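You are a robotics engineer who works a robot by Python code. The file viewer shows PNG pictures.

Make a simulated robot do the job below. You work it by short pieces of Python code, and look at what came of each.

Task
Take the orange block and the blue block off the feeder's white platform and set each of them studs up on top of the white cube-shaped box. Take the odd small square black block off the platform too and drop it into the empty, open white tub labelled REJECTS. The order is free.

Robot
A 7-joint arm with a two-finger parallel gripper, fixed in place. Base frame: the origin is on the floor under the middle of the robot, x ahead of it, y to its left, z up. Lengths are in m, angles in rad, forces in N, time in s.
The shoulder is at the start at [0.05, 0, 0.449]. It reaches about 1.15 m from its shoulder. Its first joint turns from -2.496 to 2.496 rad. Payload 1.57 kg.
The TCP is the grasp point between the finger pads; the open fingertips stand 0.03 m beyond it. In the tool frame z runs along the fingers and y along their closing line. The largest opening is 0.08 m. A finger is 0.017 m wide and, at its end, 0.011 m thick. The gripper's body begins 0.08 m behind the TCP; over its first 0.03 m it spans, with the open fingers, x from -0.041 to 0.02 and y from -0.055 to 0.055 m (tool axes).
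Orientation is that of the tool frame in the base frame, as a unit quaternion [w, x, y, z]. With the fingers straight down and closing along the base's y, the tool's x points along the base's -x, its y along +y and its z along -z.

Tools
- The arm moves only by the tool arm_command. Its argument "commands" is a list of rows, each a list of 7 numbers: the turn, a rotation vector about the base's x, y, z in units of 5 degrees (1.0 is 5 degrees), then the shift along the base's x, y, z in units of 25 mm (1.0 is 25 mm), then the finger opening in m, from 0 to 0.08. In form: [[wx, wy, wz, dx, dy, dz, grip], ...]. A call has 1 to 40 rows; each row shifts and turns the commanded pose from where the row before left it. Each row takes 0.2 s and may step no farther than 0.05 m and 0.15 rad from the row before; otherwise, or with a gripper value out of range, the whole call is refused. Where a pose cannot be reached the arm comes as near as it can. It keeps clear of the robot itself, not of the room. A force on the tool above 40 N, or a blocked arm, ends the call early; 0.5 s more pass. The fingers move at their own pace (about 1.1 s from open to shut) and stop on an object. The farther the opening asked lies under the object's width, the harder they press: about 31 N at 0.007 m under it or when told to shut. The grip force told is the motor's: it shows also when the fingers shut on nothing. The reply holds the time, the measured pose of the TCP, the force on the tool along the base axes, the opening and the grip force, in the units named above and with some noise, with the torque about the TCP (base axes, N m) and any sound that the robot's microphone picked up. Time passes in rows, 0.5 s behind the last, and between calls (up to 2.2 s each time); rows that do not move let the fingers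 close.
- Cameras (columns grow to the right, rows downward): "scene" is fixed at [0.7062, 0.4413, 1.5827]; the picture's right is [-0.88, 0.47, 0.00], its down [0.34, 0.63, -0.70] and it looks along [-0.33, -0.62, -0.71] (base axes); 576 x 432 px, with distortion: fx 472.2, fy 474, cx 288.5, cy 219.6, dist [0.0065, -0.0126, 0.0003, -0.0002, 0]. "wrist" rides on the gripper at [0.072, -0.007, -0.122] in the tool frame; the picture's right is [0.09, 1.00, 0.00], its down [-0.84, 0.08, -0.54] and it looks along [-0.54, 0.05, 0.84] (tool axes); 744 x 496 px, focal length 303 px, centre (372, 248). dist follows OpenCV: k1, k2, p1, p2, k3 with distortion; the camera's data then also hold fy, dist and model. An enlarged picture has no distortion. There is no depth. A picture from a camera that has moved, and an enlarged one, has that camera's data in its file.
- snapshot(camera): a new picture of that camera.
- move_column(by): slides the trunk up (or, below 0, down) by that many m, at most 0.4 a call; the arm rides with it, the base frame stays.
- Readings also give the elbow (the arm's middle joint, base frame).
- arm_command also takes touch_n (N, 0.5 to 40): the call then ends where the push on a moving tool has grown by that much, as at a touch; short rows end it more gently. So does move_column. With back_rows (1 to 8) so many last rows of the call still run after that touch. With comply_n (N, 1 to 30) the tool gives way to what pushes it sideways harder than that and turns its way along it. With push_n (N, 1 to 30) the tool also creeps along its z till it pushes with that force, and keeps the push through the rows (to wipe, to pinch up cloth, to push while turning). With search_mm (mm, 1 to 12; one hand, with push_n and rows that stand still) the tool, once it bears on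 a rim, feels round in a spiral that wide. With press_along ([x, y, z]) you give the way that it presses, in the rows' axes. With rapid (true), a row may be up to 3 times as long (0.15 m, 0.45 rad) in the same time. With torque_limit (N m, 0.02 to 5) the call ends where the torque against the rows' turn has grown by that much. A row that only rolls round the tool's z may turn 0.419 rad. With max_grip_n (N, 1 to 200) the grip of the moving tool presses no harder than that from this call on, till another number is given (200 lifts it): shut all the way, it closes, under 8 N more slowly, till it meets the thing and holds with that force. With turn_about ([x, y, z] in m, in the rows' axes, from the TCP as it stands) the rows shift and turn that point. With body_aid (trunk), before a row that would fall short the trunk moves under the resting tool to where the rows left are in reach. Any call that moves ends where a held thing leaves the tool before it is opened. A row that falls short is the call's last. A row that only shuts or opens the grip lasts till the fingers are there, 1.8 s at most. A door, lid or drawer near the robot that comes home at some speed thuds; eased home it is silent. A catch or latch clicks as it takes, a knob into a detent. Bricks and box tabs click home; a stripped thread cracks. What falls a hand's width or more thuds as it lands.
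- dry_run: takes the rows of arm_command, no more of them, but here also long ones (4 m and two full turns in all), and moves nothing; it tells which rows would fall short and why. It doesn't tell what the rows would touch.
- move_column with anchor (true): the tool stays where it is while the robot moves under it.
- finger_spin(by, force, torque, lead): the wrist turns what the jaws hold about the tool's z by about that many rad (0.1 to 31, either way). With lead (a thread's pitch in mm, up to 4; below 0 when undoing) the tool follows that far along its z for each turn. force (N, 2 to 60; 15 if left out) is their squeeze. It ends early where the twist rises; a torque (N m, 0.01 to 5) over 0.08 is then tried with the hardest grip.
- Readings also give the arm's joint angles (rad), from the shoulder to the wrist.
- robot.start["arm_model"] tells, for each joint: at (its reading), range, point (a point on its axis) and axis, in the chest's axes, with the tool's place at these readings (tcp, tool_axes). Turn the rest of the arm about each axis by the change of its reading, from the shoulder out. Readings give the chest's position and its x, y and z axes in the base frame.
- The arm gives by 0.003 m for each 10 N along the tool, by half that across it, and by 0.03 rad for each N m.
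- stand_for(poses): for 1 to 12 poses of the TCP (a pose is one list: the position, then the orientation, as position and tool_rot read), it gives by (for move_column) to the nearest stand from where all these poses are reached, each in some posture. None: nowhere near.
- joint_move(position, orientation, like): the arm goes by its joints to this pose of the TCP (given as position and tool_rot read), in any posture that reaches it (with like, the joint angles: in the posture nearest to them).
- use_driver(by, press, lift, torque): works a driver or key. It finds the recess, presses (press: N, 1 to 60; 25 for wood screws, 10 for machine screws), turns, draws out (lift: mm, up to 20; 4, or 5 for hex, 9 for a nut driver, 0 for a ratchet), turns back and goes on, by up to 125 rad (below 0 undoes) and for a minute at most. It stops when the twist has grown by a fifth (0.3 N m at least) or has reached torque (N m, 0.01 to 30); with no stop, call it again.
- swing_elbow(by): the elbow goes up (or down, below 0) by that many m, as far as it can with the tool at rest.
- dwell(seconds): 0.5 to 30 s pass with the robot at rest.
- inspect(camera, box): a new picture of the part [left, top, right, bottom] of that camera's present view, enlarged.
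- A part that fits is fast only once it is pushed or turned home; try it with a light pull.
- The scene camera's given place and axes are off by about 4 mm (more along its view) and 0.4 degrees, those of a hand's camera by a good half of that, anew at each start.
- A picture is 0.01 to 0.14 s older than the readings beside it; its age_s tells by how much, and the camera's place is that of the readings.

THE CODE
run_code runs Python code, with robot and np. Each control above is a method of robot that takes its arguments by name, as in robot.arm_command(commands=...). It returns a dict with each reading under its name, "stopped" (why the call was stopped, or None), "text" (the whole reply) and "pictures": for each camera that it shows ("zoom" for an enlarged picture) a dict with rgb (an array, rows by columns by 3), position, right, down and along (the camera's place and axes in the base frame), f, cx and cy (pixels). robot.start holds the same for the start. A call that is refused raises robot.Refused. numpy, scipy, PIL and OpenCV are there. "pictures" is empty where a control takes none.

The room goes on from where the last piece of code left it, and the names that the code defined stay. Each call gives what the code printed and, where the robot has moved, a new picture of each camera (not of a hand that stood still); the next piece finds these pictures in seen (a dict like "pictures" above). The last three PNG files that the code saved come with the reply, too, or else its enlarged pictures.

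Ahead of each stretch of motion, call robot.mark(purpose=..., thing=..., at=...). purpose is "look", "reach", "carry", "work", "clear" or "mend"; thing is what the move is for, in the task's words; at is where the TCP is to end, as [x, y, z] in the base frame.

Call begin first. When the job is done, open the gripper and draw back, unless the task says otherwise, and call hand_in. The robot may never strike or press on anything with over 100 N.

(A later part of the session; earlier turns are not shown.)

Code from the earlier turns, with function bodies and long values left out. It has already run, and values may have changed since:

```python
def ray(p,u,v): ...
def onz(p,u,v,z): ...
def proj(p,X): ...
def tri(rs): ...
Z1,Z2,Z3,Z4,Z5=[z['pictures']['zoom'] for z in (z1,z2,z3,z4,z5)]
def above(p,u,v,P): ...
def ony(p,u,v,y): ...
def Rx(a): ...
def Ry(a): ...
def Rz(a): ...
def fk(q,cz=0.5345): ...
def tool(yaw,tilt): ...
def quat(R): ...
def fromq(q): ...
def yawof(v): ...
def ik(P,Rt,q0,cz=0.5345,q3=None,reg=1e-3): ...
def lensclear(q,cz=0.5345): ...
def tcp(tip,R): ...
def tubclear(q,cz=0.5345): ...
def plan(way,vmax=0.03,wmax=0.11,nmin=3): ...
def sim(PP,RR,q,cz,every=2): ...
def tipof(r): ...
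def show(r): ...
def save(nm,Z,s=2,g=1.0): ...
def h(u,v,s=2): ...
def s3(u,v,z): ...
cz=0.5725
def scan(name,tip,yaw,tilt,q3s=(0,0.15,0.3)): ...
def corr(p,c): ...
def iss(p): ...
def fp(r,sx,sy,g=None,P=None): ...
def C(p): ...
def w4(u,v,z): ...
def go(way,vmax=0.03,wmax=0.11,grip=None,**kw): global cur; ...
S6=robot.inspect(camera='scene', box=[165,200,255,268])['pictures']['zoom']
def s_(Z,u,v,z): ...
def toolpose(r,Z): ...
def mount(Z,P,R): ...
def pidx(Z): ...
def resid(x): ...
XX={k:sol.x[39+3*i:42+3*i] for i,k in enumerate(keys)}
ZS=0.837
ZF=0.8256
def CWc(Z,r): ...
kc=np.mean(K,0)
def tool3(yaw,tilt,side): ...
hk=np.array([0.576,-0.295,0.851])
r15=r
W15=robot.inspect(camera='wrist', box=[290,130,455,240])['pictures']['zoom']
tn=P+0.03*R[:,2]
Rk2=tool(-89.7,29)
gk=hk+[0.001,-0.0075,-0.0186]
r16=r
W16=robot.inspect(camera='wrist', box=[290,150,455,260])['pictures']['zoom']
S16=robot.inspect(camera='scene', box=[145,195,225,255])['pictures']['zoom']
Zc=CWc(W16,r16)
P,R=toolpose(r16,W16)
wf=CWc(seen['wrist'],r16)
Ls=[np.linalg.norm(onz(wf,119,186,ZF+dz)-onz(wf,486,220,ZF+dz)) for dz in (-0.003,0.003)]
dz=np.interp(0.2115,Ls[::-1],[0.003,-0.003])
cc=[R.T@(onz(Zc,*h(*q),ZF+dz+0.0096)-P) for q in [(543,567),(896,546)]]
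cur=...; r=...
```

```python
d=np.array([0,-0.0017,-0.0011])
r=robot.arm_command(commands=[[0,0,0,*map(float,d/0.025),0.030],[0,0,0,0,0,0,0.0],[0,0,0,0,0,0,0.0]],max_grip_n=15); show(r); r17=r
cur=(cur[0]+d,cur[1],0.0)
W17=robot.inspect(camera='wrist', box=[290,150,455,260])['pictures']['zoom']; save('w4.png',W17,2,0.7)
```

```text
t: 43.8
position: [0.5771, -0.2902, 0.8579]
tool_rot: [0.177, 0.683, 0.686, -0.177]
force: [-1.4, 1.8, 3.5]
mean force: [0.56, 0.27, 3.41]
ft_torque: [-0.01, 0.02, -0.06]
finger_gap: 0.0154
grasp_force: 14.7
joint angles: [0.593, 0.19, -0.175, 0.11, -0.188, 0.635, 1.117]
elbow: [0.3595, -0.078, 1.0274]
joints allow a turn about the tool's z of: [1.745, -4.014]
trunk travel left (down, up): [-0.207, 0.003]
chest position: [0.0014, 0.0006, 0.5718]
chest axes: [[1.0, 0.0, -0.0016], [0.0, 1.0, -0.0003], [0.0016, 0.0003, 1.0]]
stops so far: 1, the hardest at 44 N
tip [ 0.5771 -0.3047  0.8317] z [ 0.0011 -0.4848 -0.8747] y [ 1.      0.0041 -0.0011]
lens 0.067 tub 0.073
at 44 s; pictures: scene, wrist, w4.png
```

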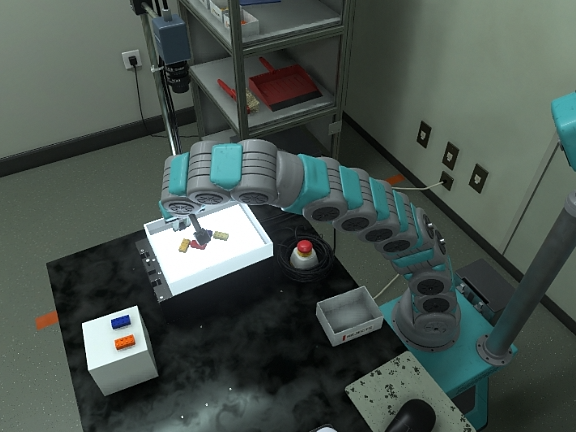

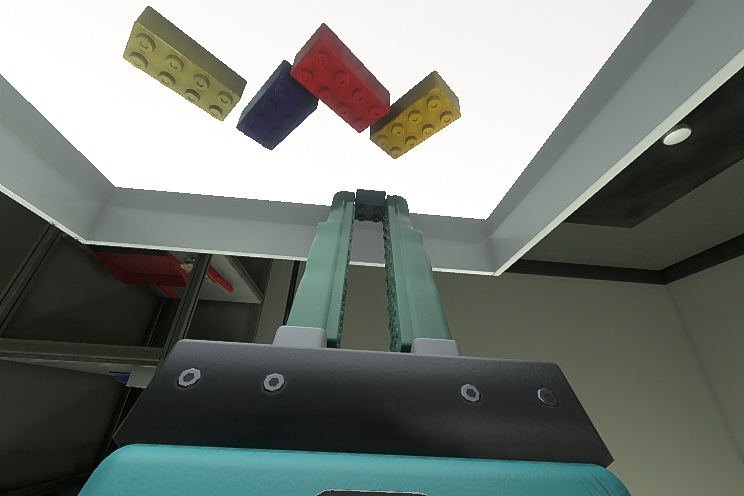

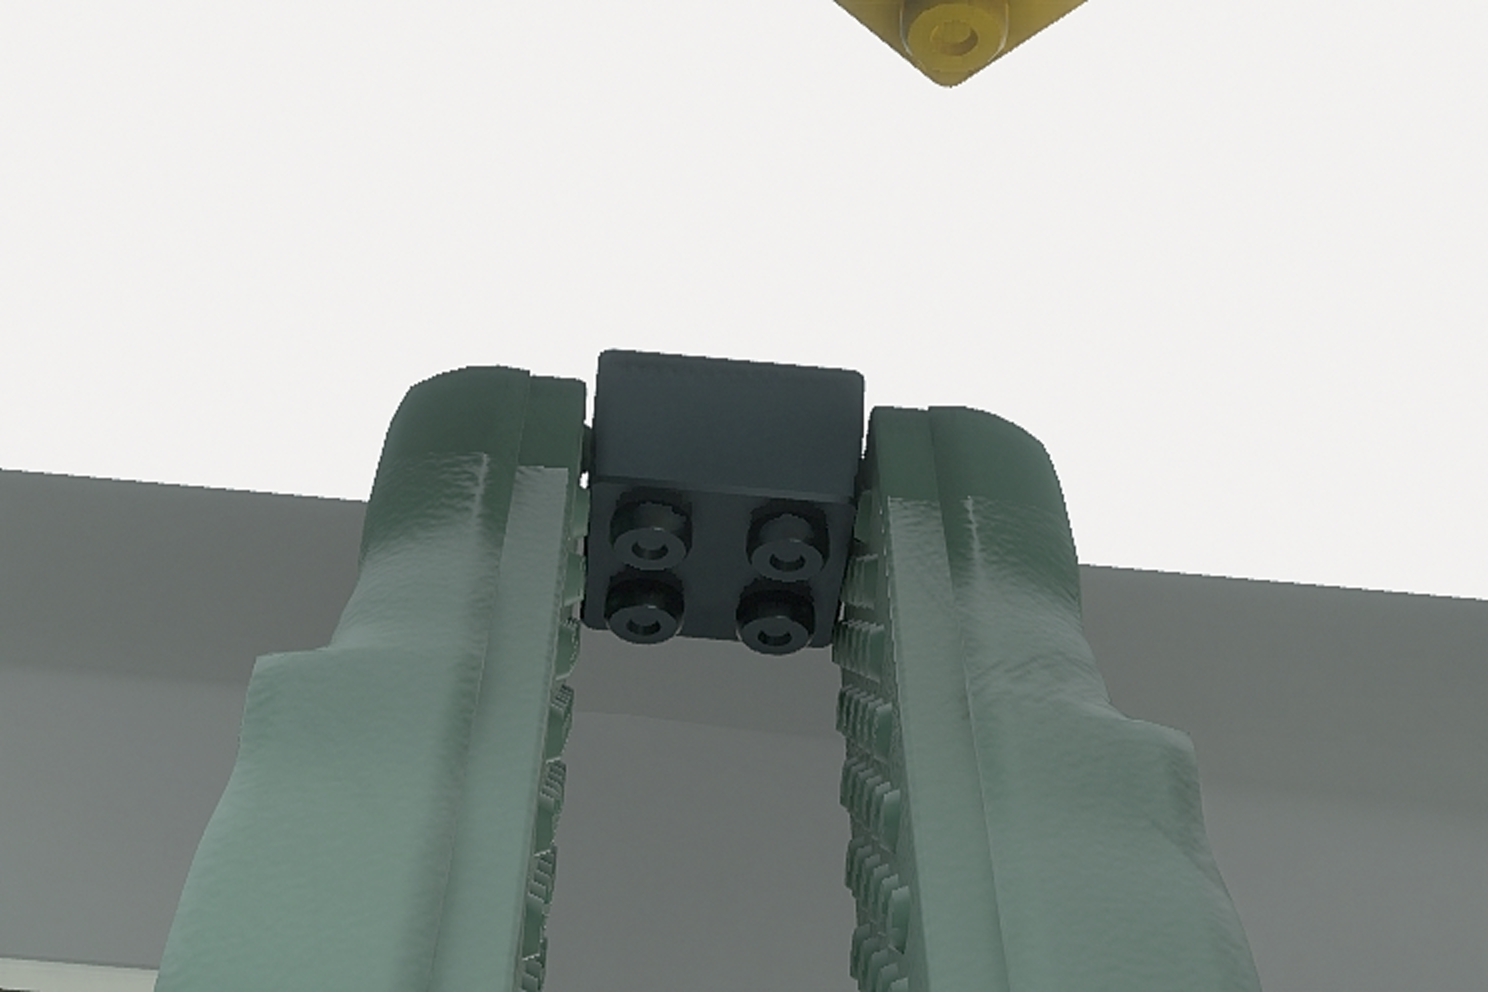

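```python
S18=robot.inspect(camera='scene', box=[300,270,400,355])['pictures']['zoom']
Tb=onz(C(Z3),201,391,0.7395); zt=above(C(Z3),207,329,Tb)[2]
T2=[onz(C(Z3),*q,zt) for q in [(207,329),(461,234),(361,81),(118,168)]]; tc=np.mean(T2,0); print(T2,tc)
Rt_=tool(-60,20); pt=np.array([tc[0],tc[1],0.776])
way=[([0.573,-0.290,0.853],tool(-88,31),0),([0.53,-0.225,0.888],tool(-80,32),0),([0.44,-0.10,0.89],tool(-70,27),0),([0.36,0.018,0.84],tool(-61,21),0),(pt,Rt_,0)]
rows,PP,RR=plan([cur]+way,0.03)
q=sim(PP,RR,r['joint angles'],cz,1); print(robot.dry_run(commands=rows)['text'])
```

```text
[array([0.4048, 0.0627, 0.7848]), array([0.2967, 0.0736, 0.7848]), array([ 0.2893, -0.0045,  0.7848]), array([ 0.3976, -0.0147,  0.7848])] [0.3471 0.0293 0.7848]
0 [ 0.577 -0.304  0.831] [ 0.59  0.19 -0.17  0.11 -0.19  0.63  1.12] e 0.0000 lens 0.068 tub 0.073
1 [ 0.576 -0.299  0.84 ] [ 0.59  0.19 -0.18  0.11 -0.19  0.64  1.11] e 0.0000 lens 0.069 tub 0.074
2 [ 0.573 -0.289  0.854] [ 0.58  0.18 -0.19  0.11 -0.19  0.64  1.1 ] e 0.0000 lens 0.072 tub 0.076
3 [ 0.561 -0.269  0.87 ] [ 0.57  0.15 -0.19  0.13 -0.17  0.63  1.07] e 0.0000 lens 0.075 tub 0.086
4 [ 0.545 -0.246  0.883] [ 0.54  0.12 -0.19  0.15 -0.14  0.62  1.03] e 0.0000 lens 0.081 tub 0.102
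5 [ 0.529 -0.223  0.888] [ 0.51  0.09 -0.19  0.18 -0.11  0.6   1.01] e 0.0000 lens 0.097 tub 0.119
6 [ 0.513 -0.201  0.889] [ 0.48  0.07 -0.2   0.21 -0.08  0.59  0.99] e 0.0000 lens 0.117 tub 0.130
7 [ 0.496 -0.178  0.889] [ 0.44  0.04 -0.2   0.23 -0.06  0.59  0.98] e 0.0000 lens 0.138 tub 0.138
8 [ 0.479 -0.154  0.89 ] [ 0.41  0.02 -0.2   0.25 -0.03  0.59  0.96] e 0.0000 lens 0.159 tub 0.147
9 [ 0.462 -0.131  0.89 ] [ 0.37  0.   -0.2   0.26 -0.    0.59  0.95] e 0.0000 lens 0.180 tub 0.154
10 [ 0.446 -0.108  0.89 ] [ 0.34 -0.01 -0.2   0.27  0.02  0.6   0.95] e 0.0000 lens 0.201 tub 0.161
11 [ 0.429 -0.084  0.889] [ 0.3  -0.03 -0.21  0.29  0.05  0.6   0.94] e 0.0000 lens 0.225 tub 0.167
12 [ 0.412 -0.058  0.884] [ 0.25 -0.05 -0.21  0.3   0.09  0.6   0.94] e 0.0000 lens 0.252 tub 0.173
13 [ 0.395 -0.031  0.875] [ 0.2  -0.06 -0.23  0.32  0.13  0.6   0.94] e 0.0000 lens 0.280 tub 0.179
14 [ 0.379 -0.007  0.863] [ 0.15 -0.08 -0.24  0.33  0.17  0.6   0.95] e 0.0000 lens 0.306 tub 0.184
15 [0.366 0.011 0.85 ] [ 0.1  -0.09 -0.26  0.35  0.21  0.6   0.96] e 0.0000 lens 0.328 tub 0.188
16 [0.358 0.02  0.834] [ 0.06 -0.1  -0.27  0.37  0.24  0.58  0.96] e 0.0000 lens 0.343 tub 0.192
17 [0.351 0.027 0.808] [ 0.01 -0.11 -0.29  0.4   0.27  0.56  0.96] e 0.0000 lens 0.358 tub 0.196
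18 [0.348 0.029 0.787] [-0.03 -0.11 -0.31  0.43  0.3   0.54  0.96] e 0.0000 lens 0.369 tub 0.195
19 [0.347 0.029 0.776] [-0.06 -0.12 -0.32  0.44  0.31  0.53  0.96] e 0.0000 lens 0.374 tub 0.194
every row is in reach
at 44 s; pictures: scene, wrist, 110_zoom.png
```

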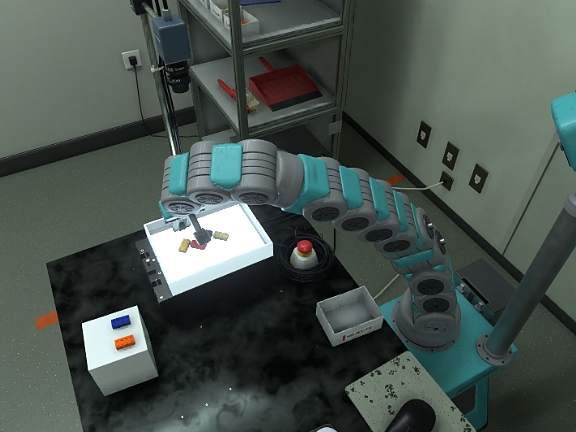

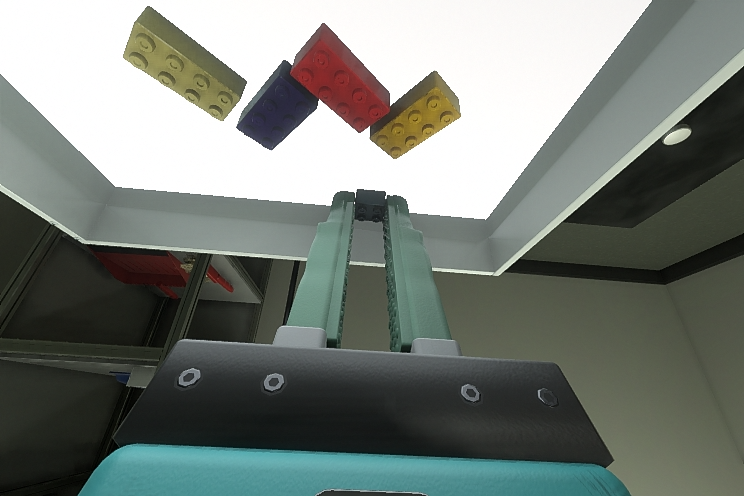

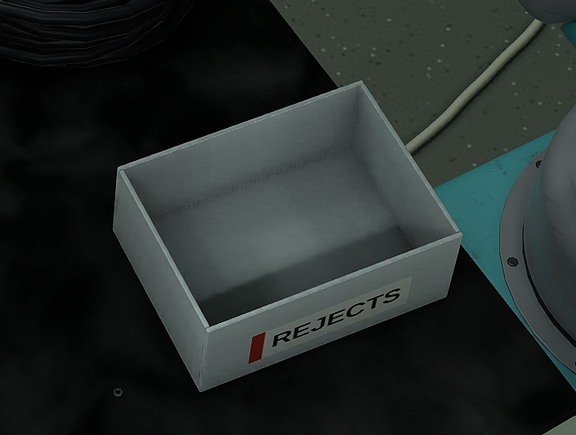

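```python
Rt_=tool(-45,18)
way=[([0.573,-0.290,0.853],tool(-88,31),0),([0.53,-0.225,0.888],tool(-78,32),0),([0.44,-0.10,0.89],tool(-62,26),0),([0.36,0.018,0.84],tool(-47,19),0),(pt,Rt_,0)]
rows,PP,RR=plan([cur]+way,0.03); dr=robot.dry_run(commands=rows)['text']; print(dr); assert 'every row' in dr
robot.mark(purpose='carry',thing='small square black block',at=tcp(pt,Rt_).tolist())
r=go(way,0.03,grip=0.0); show(r); r18=r
```

```text
every row is in reach
t: 49.6
position: [0.3408, 0.034, 0.8047]
tool_rot: [0.146, 0.382, 0.911, -0.063]
force: [-0.5, -0.1, -0.5]
ft_torque: [-0.03, 0.0, -0.02]
finger_gap: 0.0154
grasp_force: 14.8
joint angles: [-0.281, -0.113, -0.113, 0.461, -0.058, 0.494, 1.016]
elbow: [0.0501, 0.0543, 1.0811]
joints allow a turn about the tool's z of: [0.0, -4.712]
trunk travel left (down, up): [-0.207, 0.003]
chest position: [-0.0008, -0.0001, 0.5728]
chest axes: [[1.0, 0.0, 0.0003], [0.0, 1.0, -0.0013], [-0.0003, 0.0013, 1.0]]
stops so far: 1, the hardest at 44 N
tip [0.3473 0.0272 0.7762] z [ 0.2176 -0.2261 -0.9495] y [ 0.7136  0.7006 -0.0032]
lens 0.365 tub 0.182
at 50 s; pictures: scene, wrist
```

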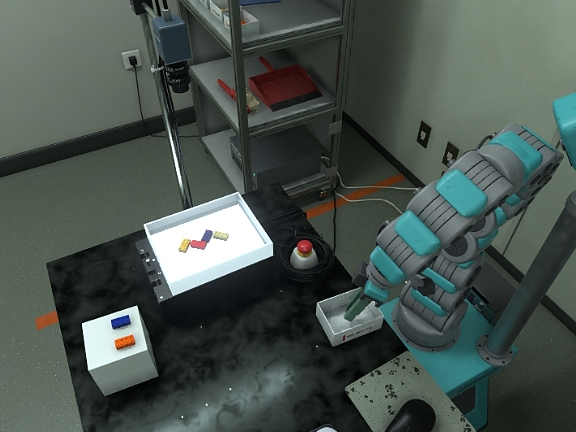

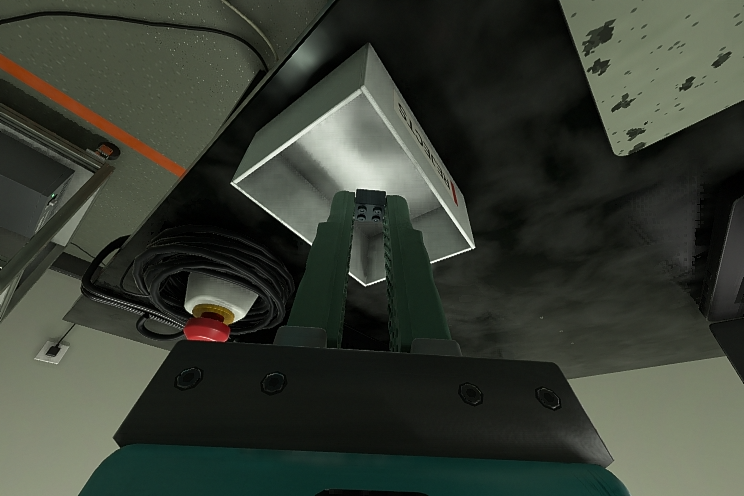

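```python
end=pt+[-0.012,0.012,0.11]
robot.mark(purpose='clear',thing='small square black block',at=tcp(end,Rt_).tolist())
rows,PP,RR=plan([(pt,Rt_,0.032),(pt+[-0.003,0.003,0.035],Rt_,0.032),(end,Rt_,0.08)],0.028)
for row,P in zip(rows,PP[1:]): row[6]=0.032 if P[2]-PP[0][2]<0.04 else 0.08
rows=[[0,0,0,0,0,0,0.032]]+rows
dr=robot.dry_run(commands=rows)['text']; print(dr); assert 'every row' in dr
r=robot.arm_command(commands=rows); show(r)
a=robot.inspect(camera='scene', box=[300,270,400,355]); b=robot.inspect(camera='scene', box=[60,290,200,400]); c=robot.inspect(camera='scene', box=[130,180,290,310])
```

```text
every row is in reach
t: 51.9
position: [0.3291, 0.0462, 0.9137]
tool_rot: [0.144, 0.379, 0.912, -0.06]
force: [1.0, -0.8, -0.5]
ft_torque: [0.0, 0.06, 0.0]
finger_gap: 0.0799
grasp_force: 0.0
joint angles: [-0.353, -0.086, -0.061, 0.335, -0.173, 0.641, 1.049]
elbow: [0.0501, 0.037, 1.1145]
joints allow a turn about the tool's z of: [0.0, -4.363]
trunk travel left (down, up): [-0.207, 0.003]
chest position: [-0.0007, -0.0001, 0.5733]
chest axes: [[1.0, 0.0, 0.0002], [0.0, 1.0, -0.0012], [-0.0002, 0.0012, 1.0]]
stops so far: 1, the hardest at 44 N
tip [0.3356 0.0396 0.8852] z [ 0.2172 -0.2187 -0.9513] y [ 0.7088  0.7054 -0.0003]
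lens 0.343 tub 0.176
at 52 s; pictures: scene, wrist, 118_zoom.png, 119_zoom.png, 120_zoom.png
```

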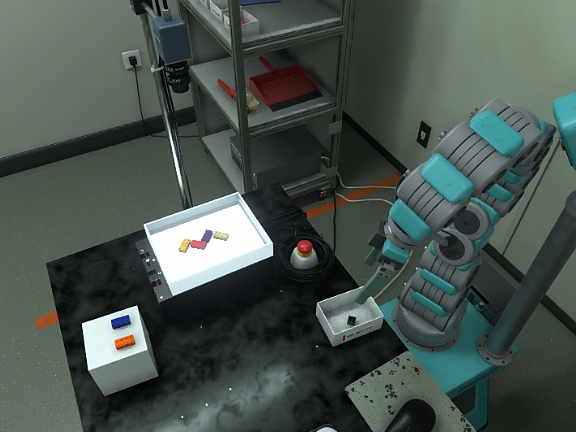

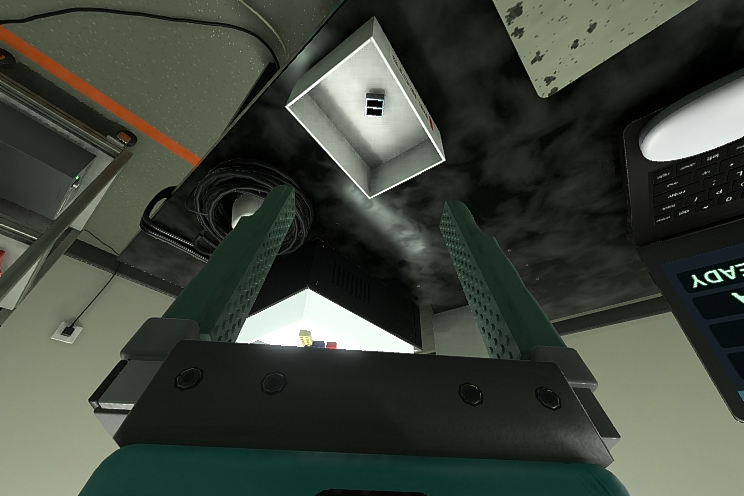

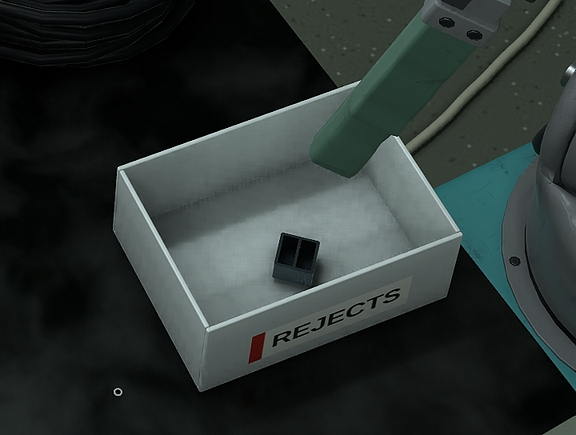

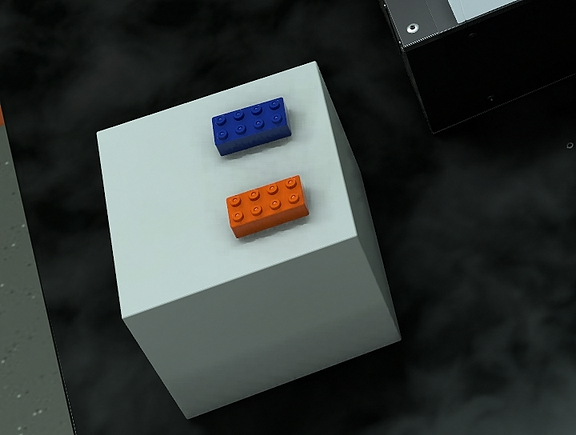

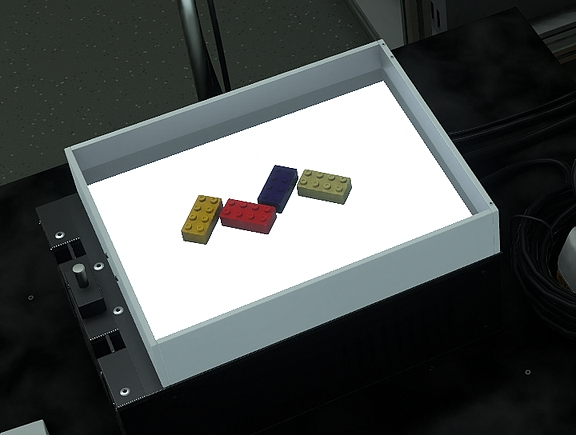

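Request:
hand_in()

```text
Handed in.
```

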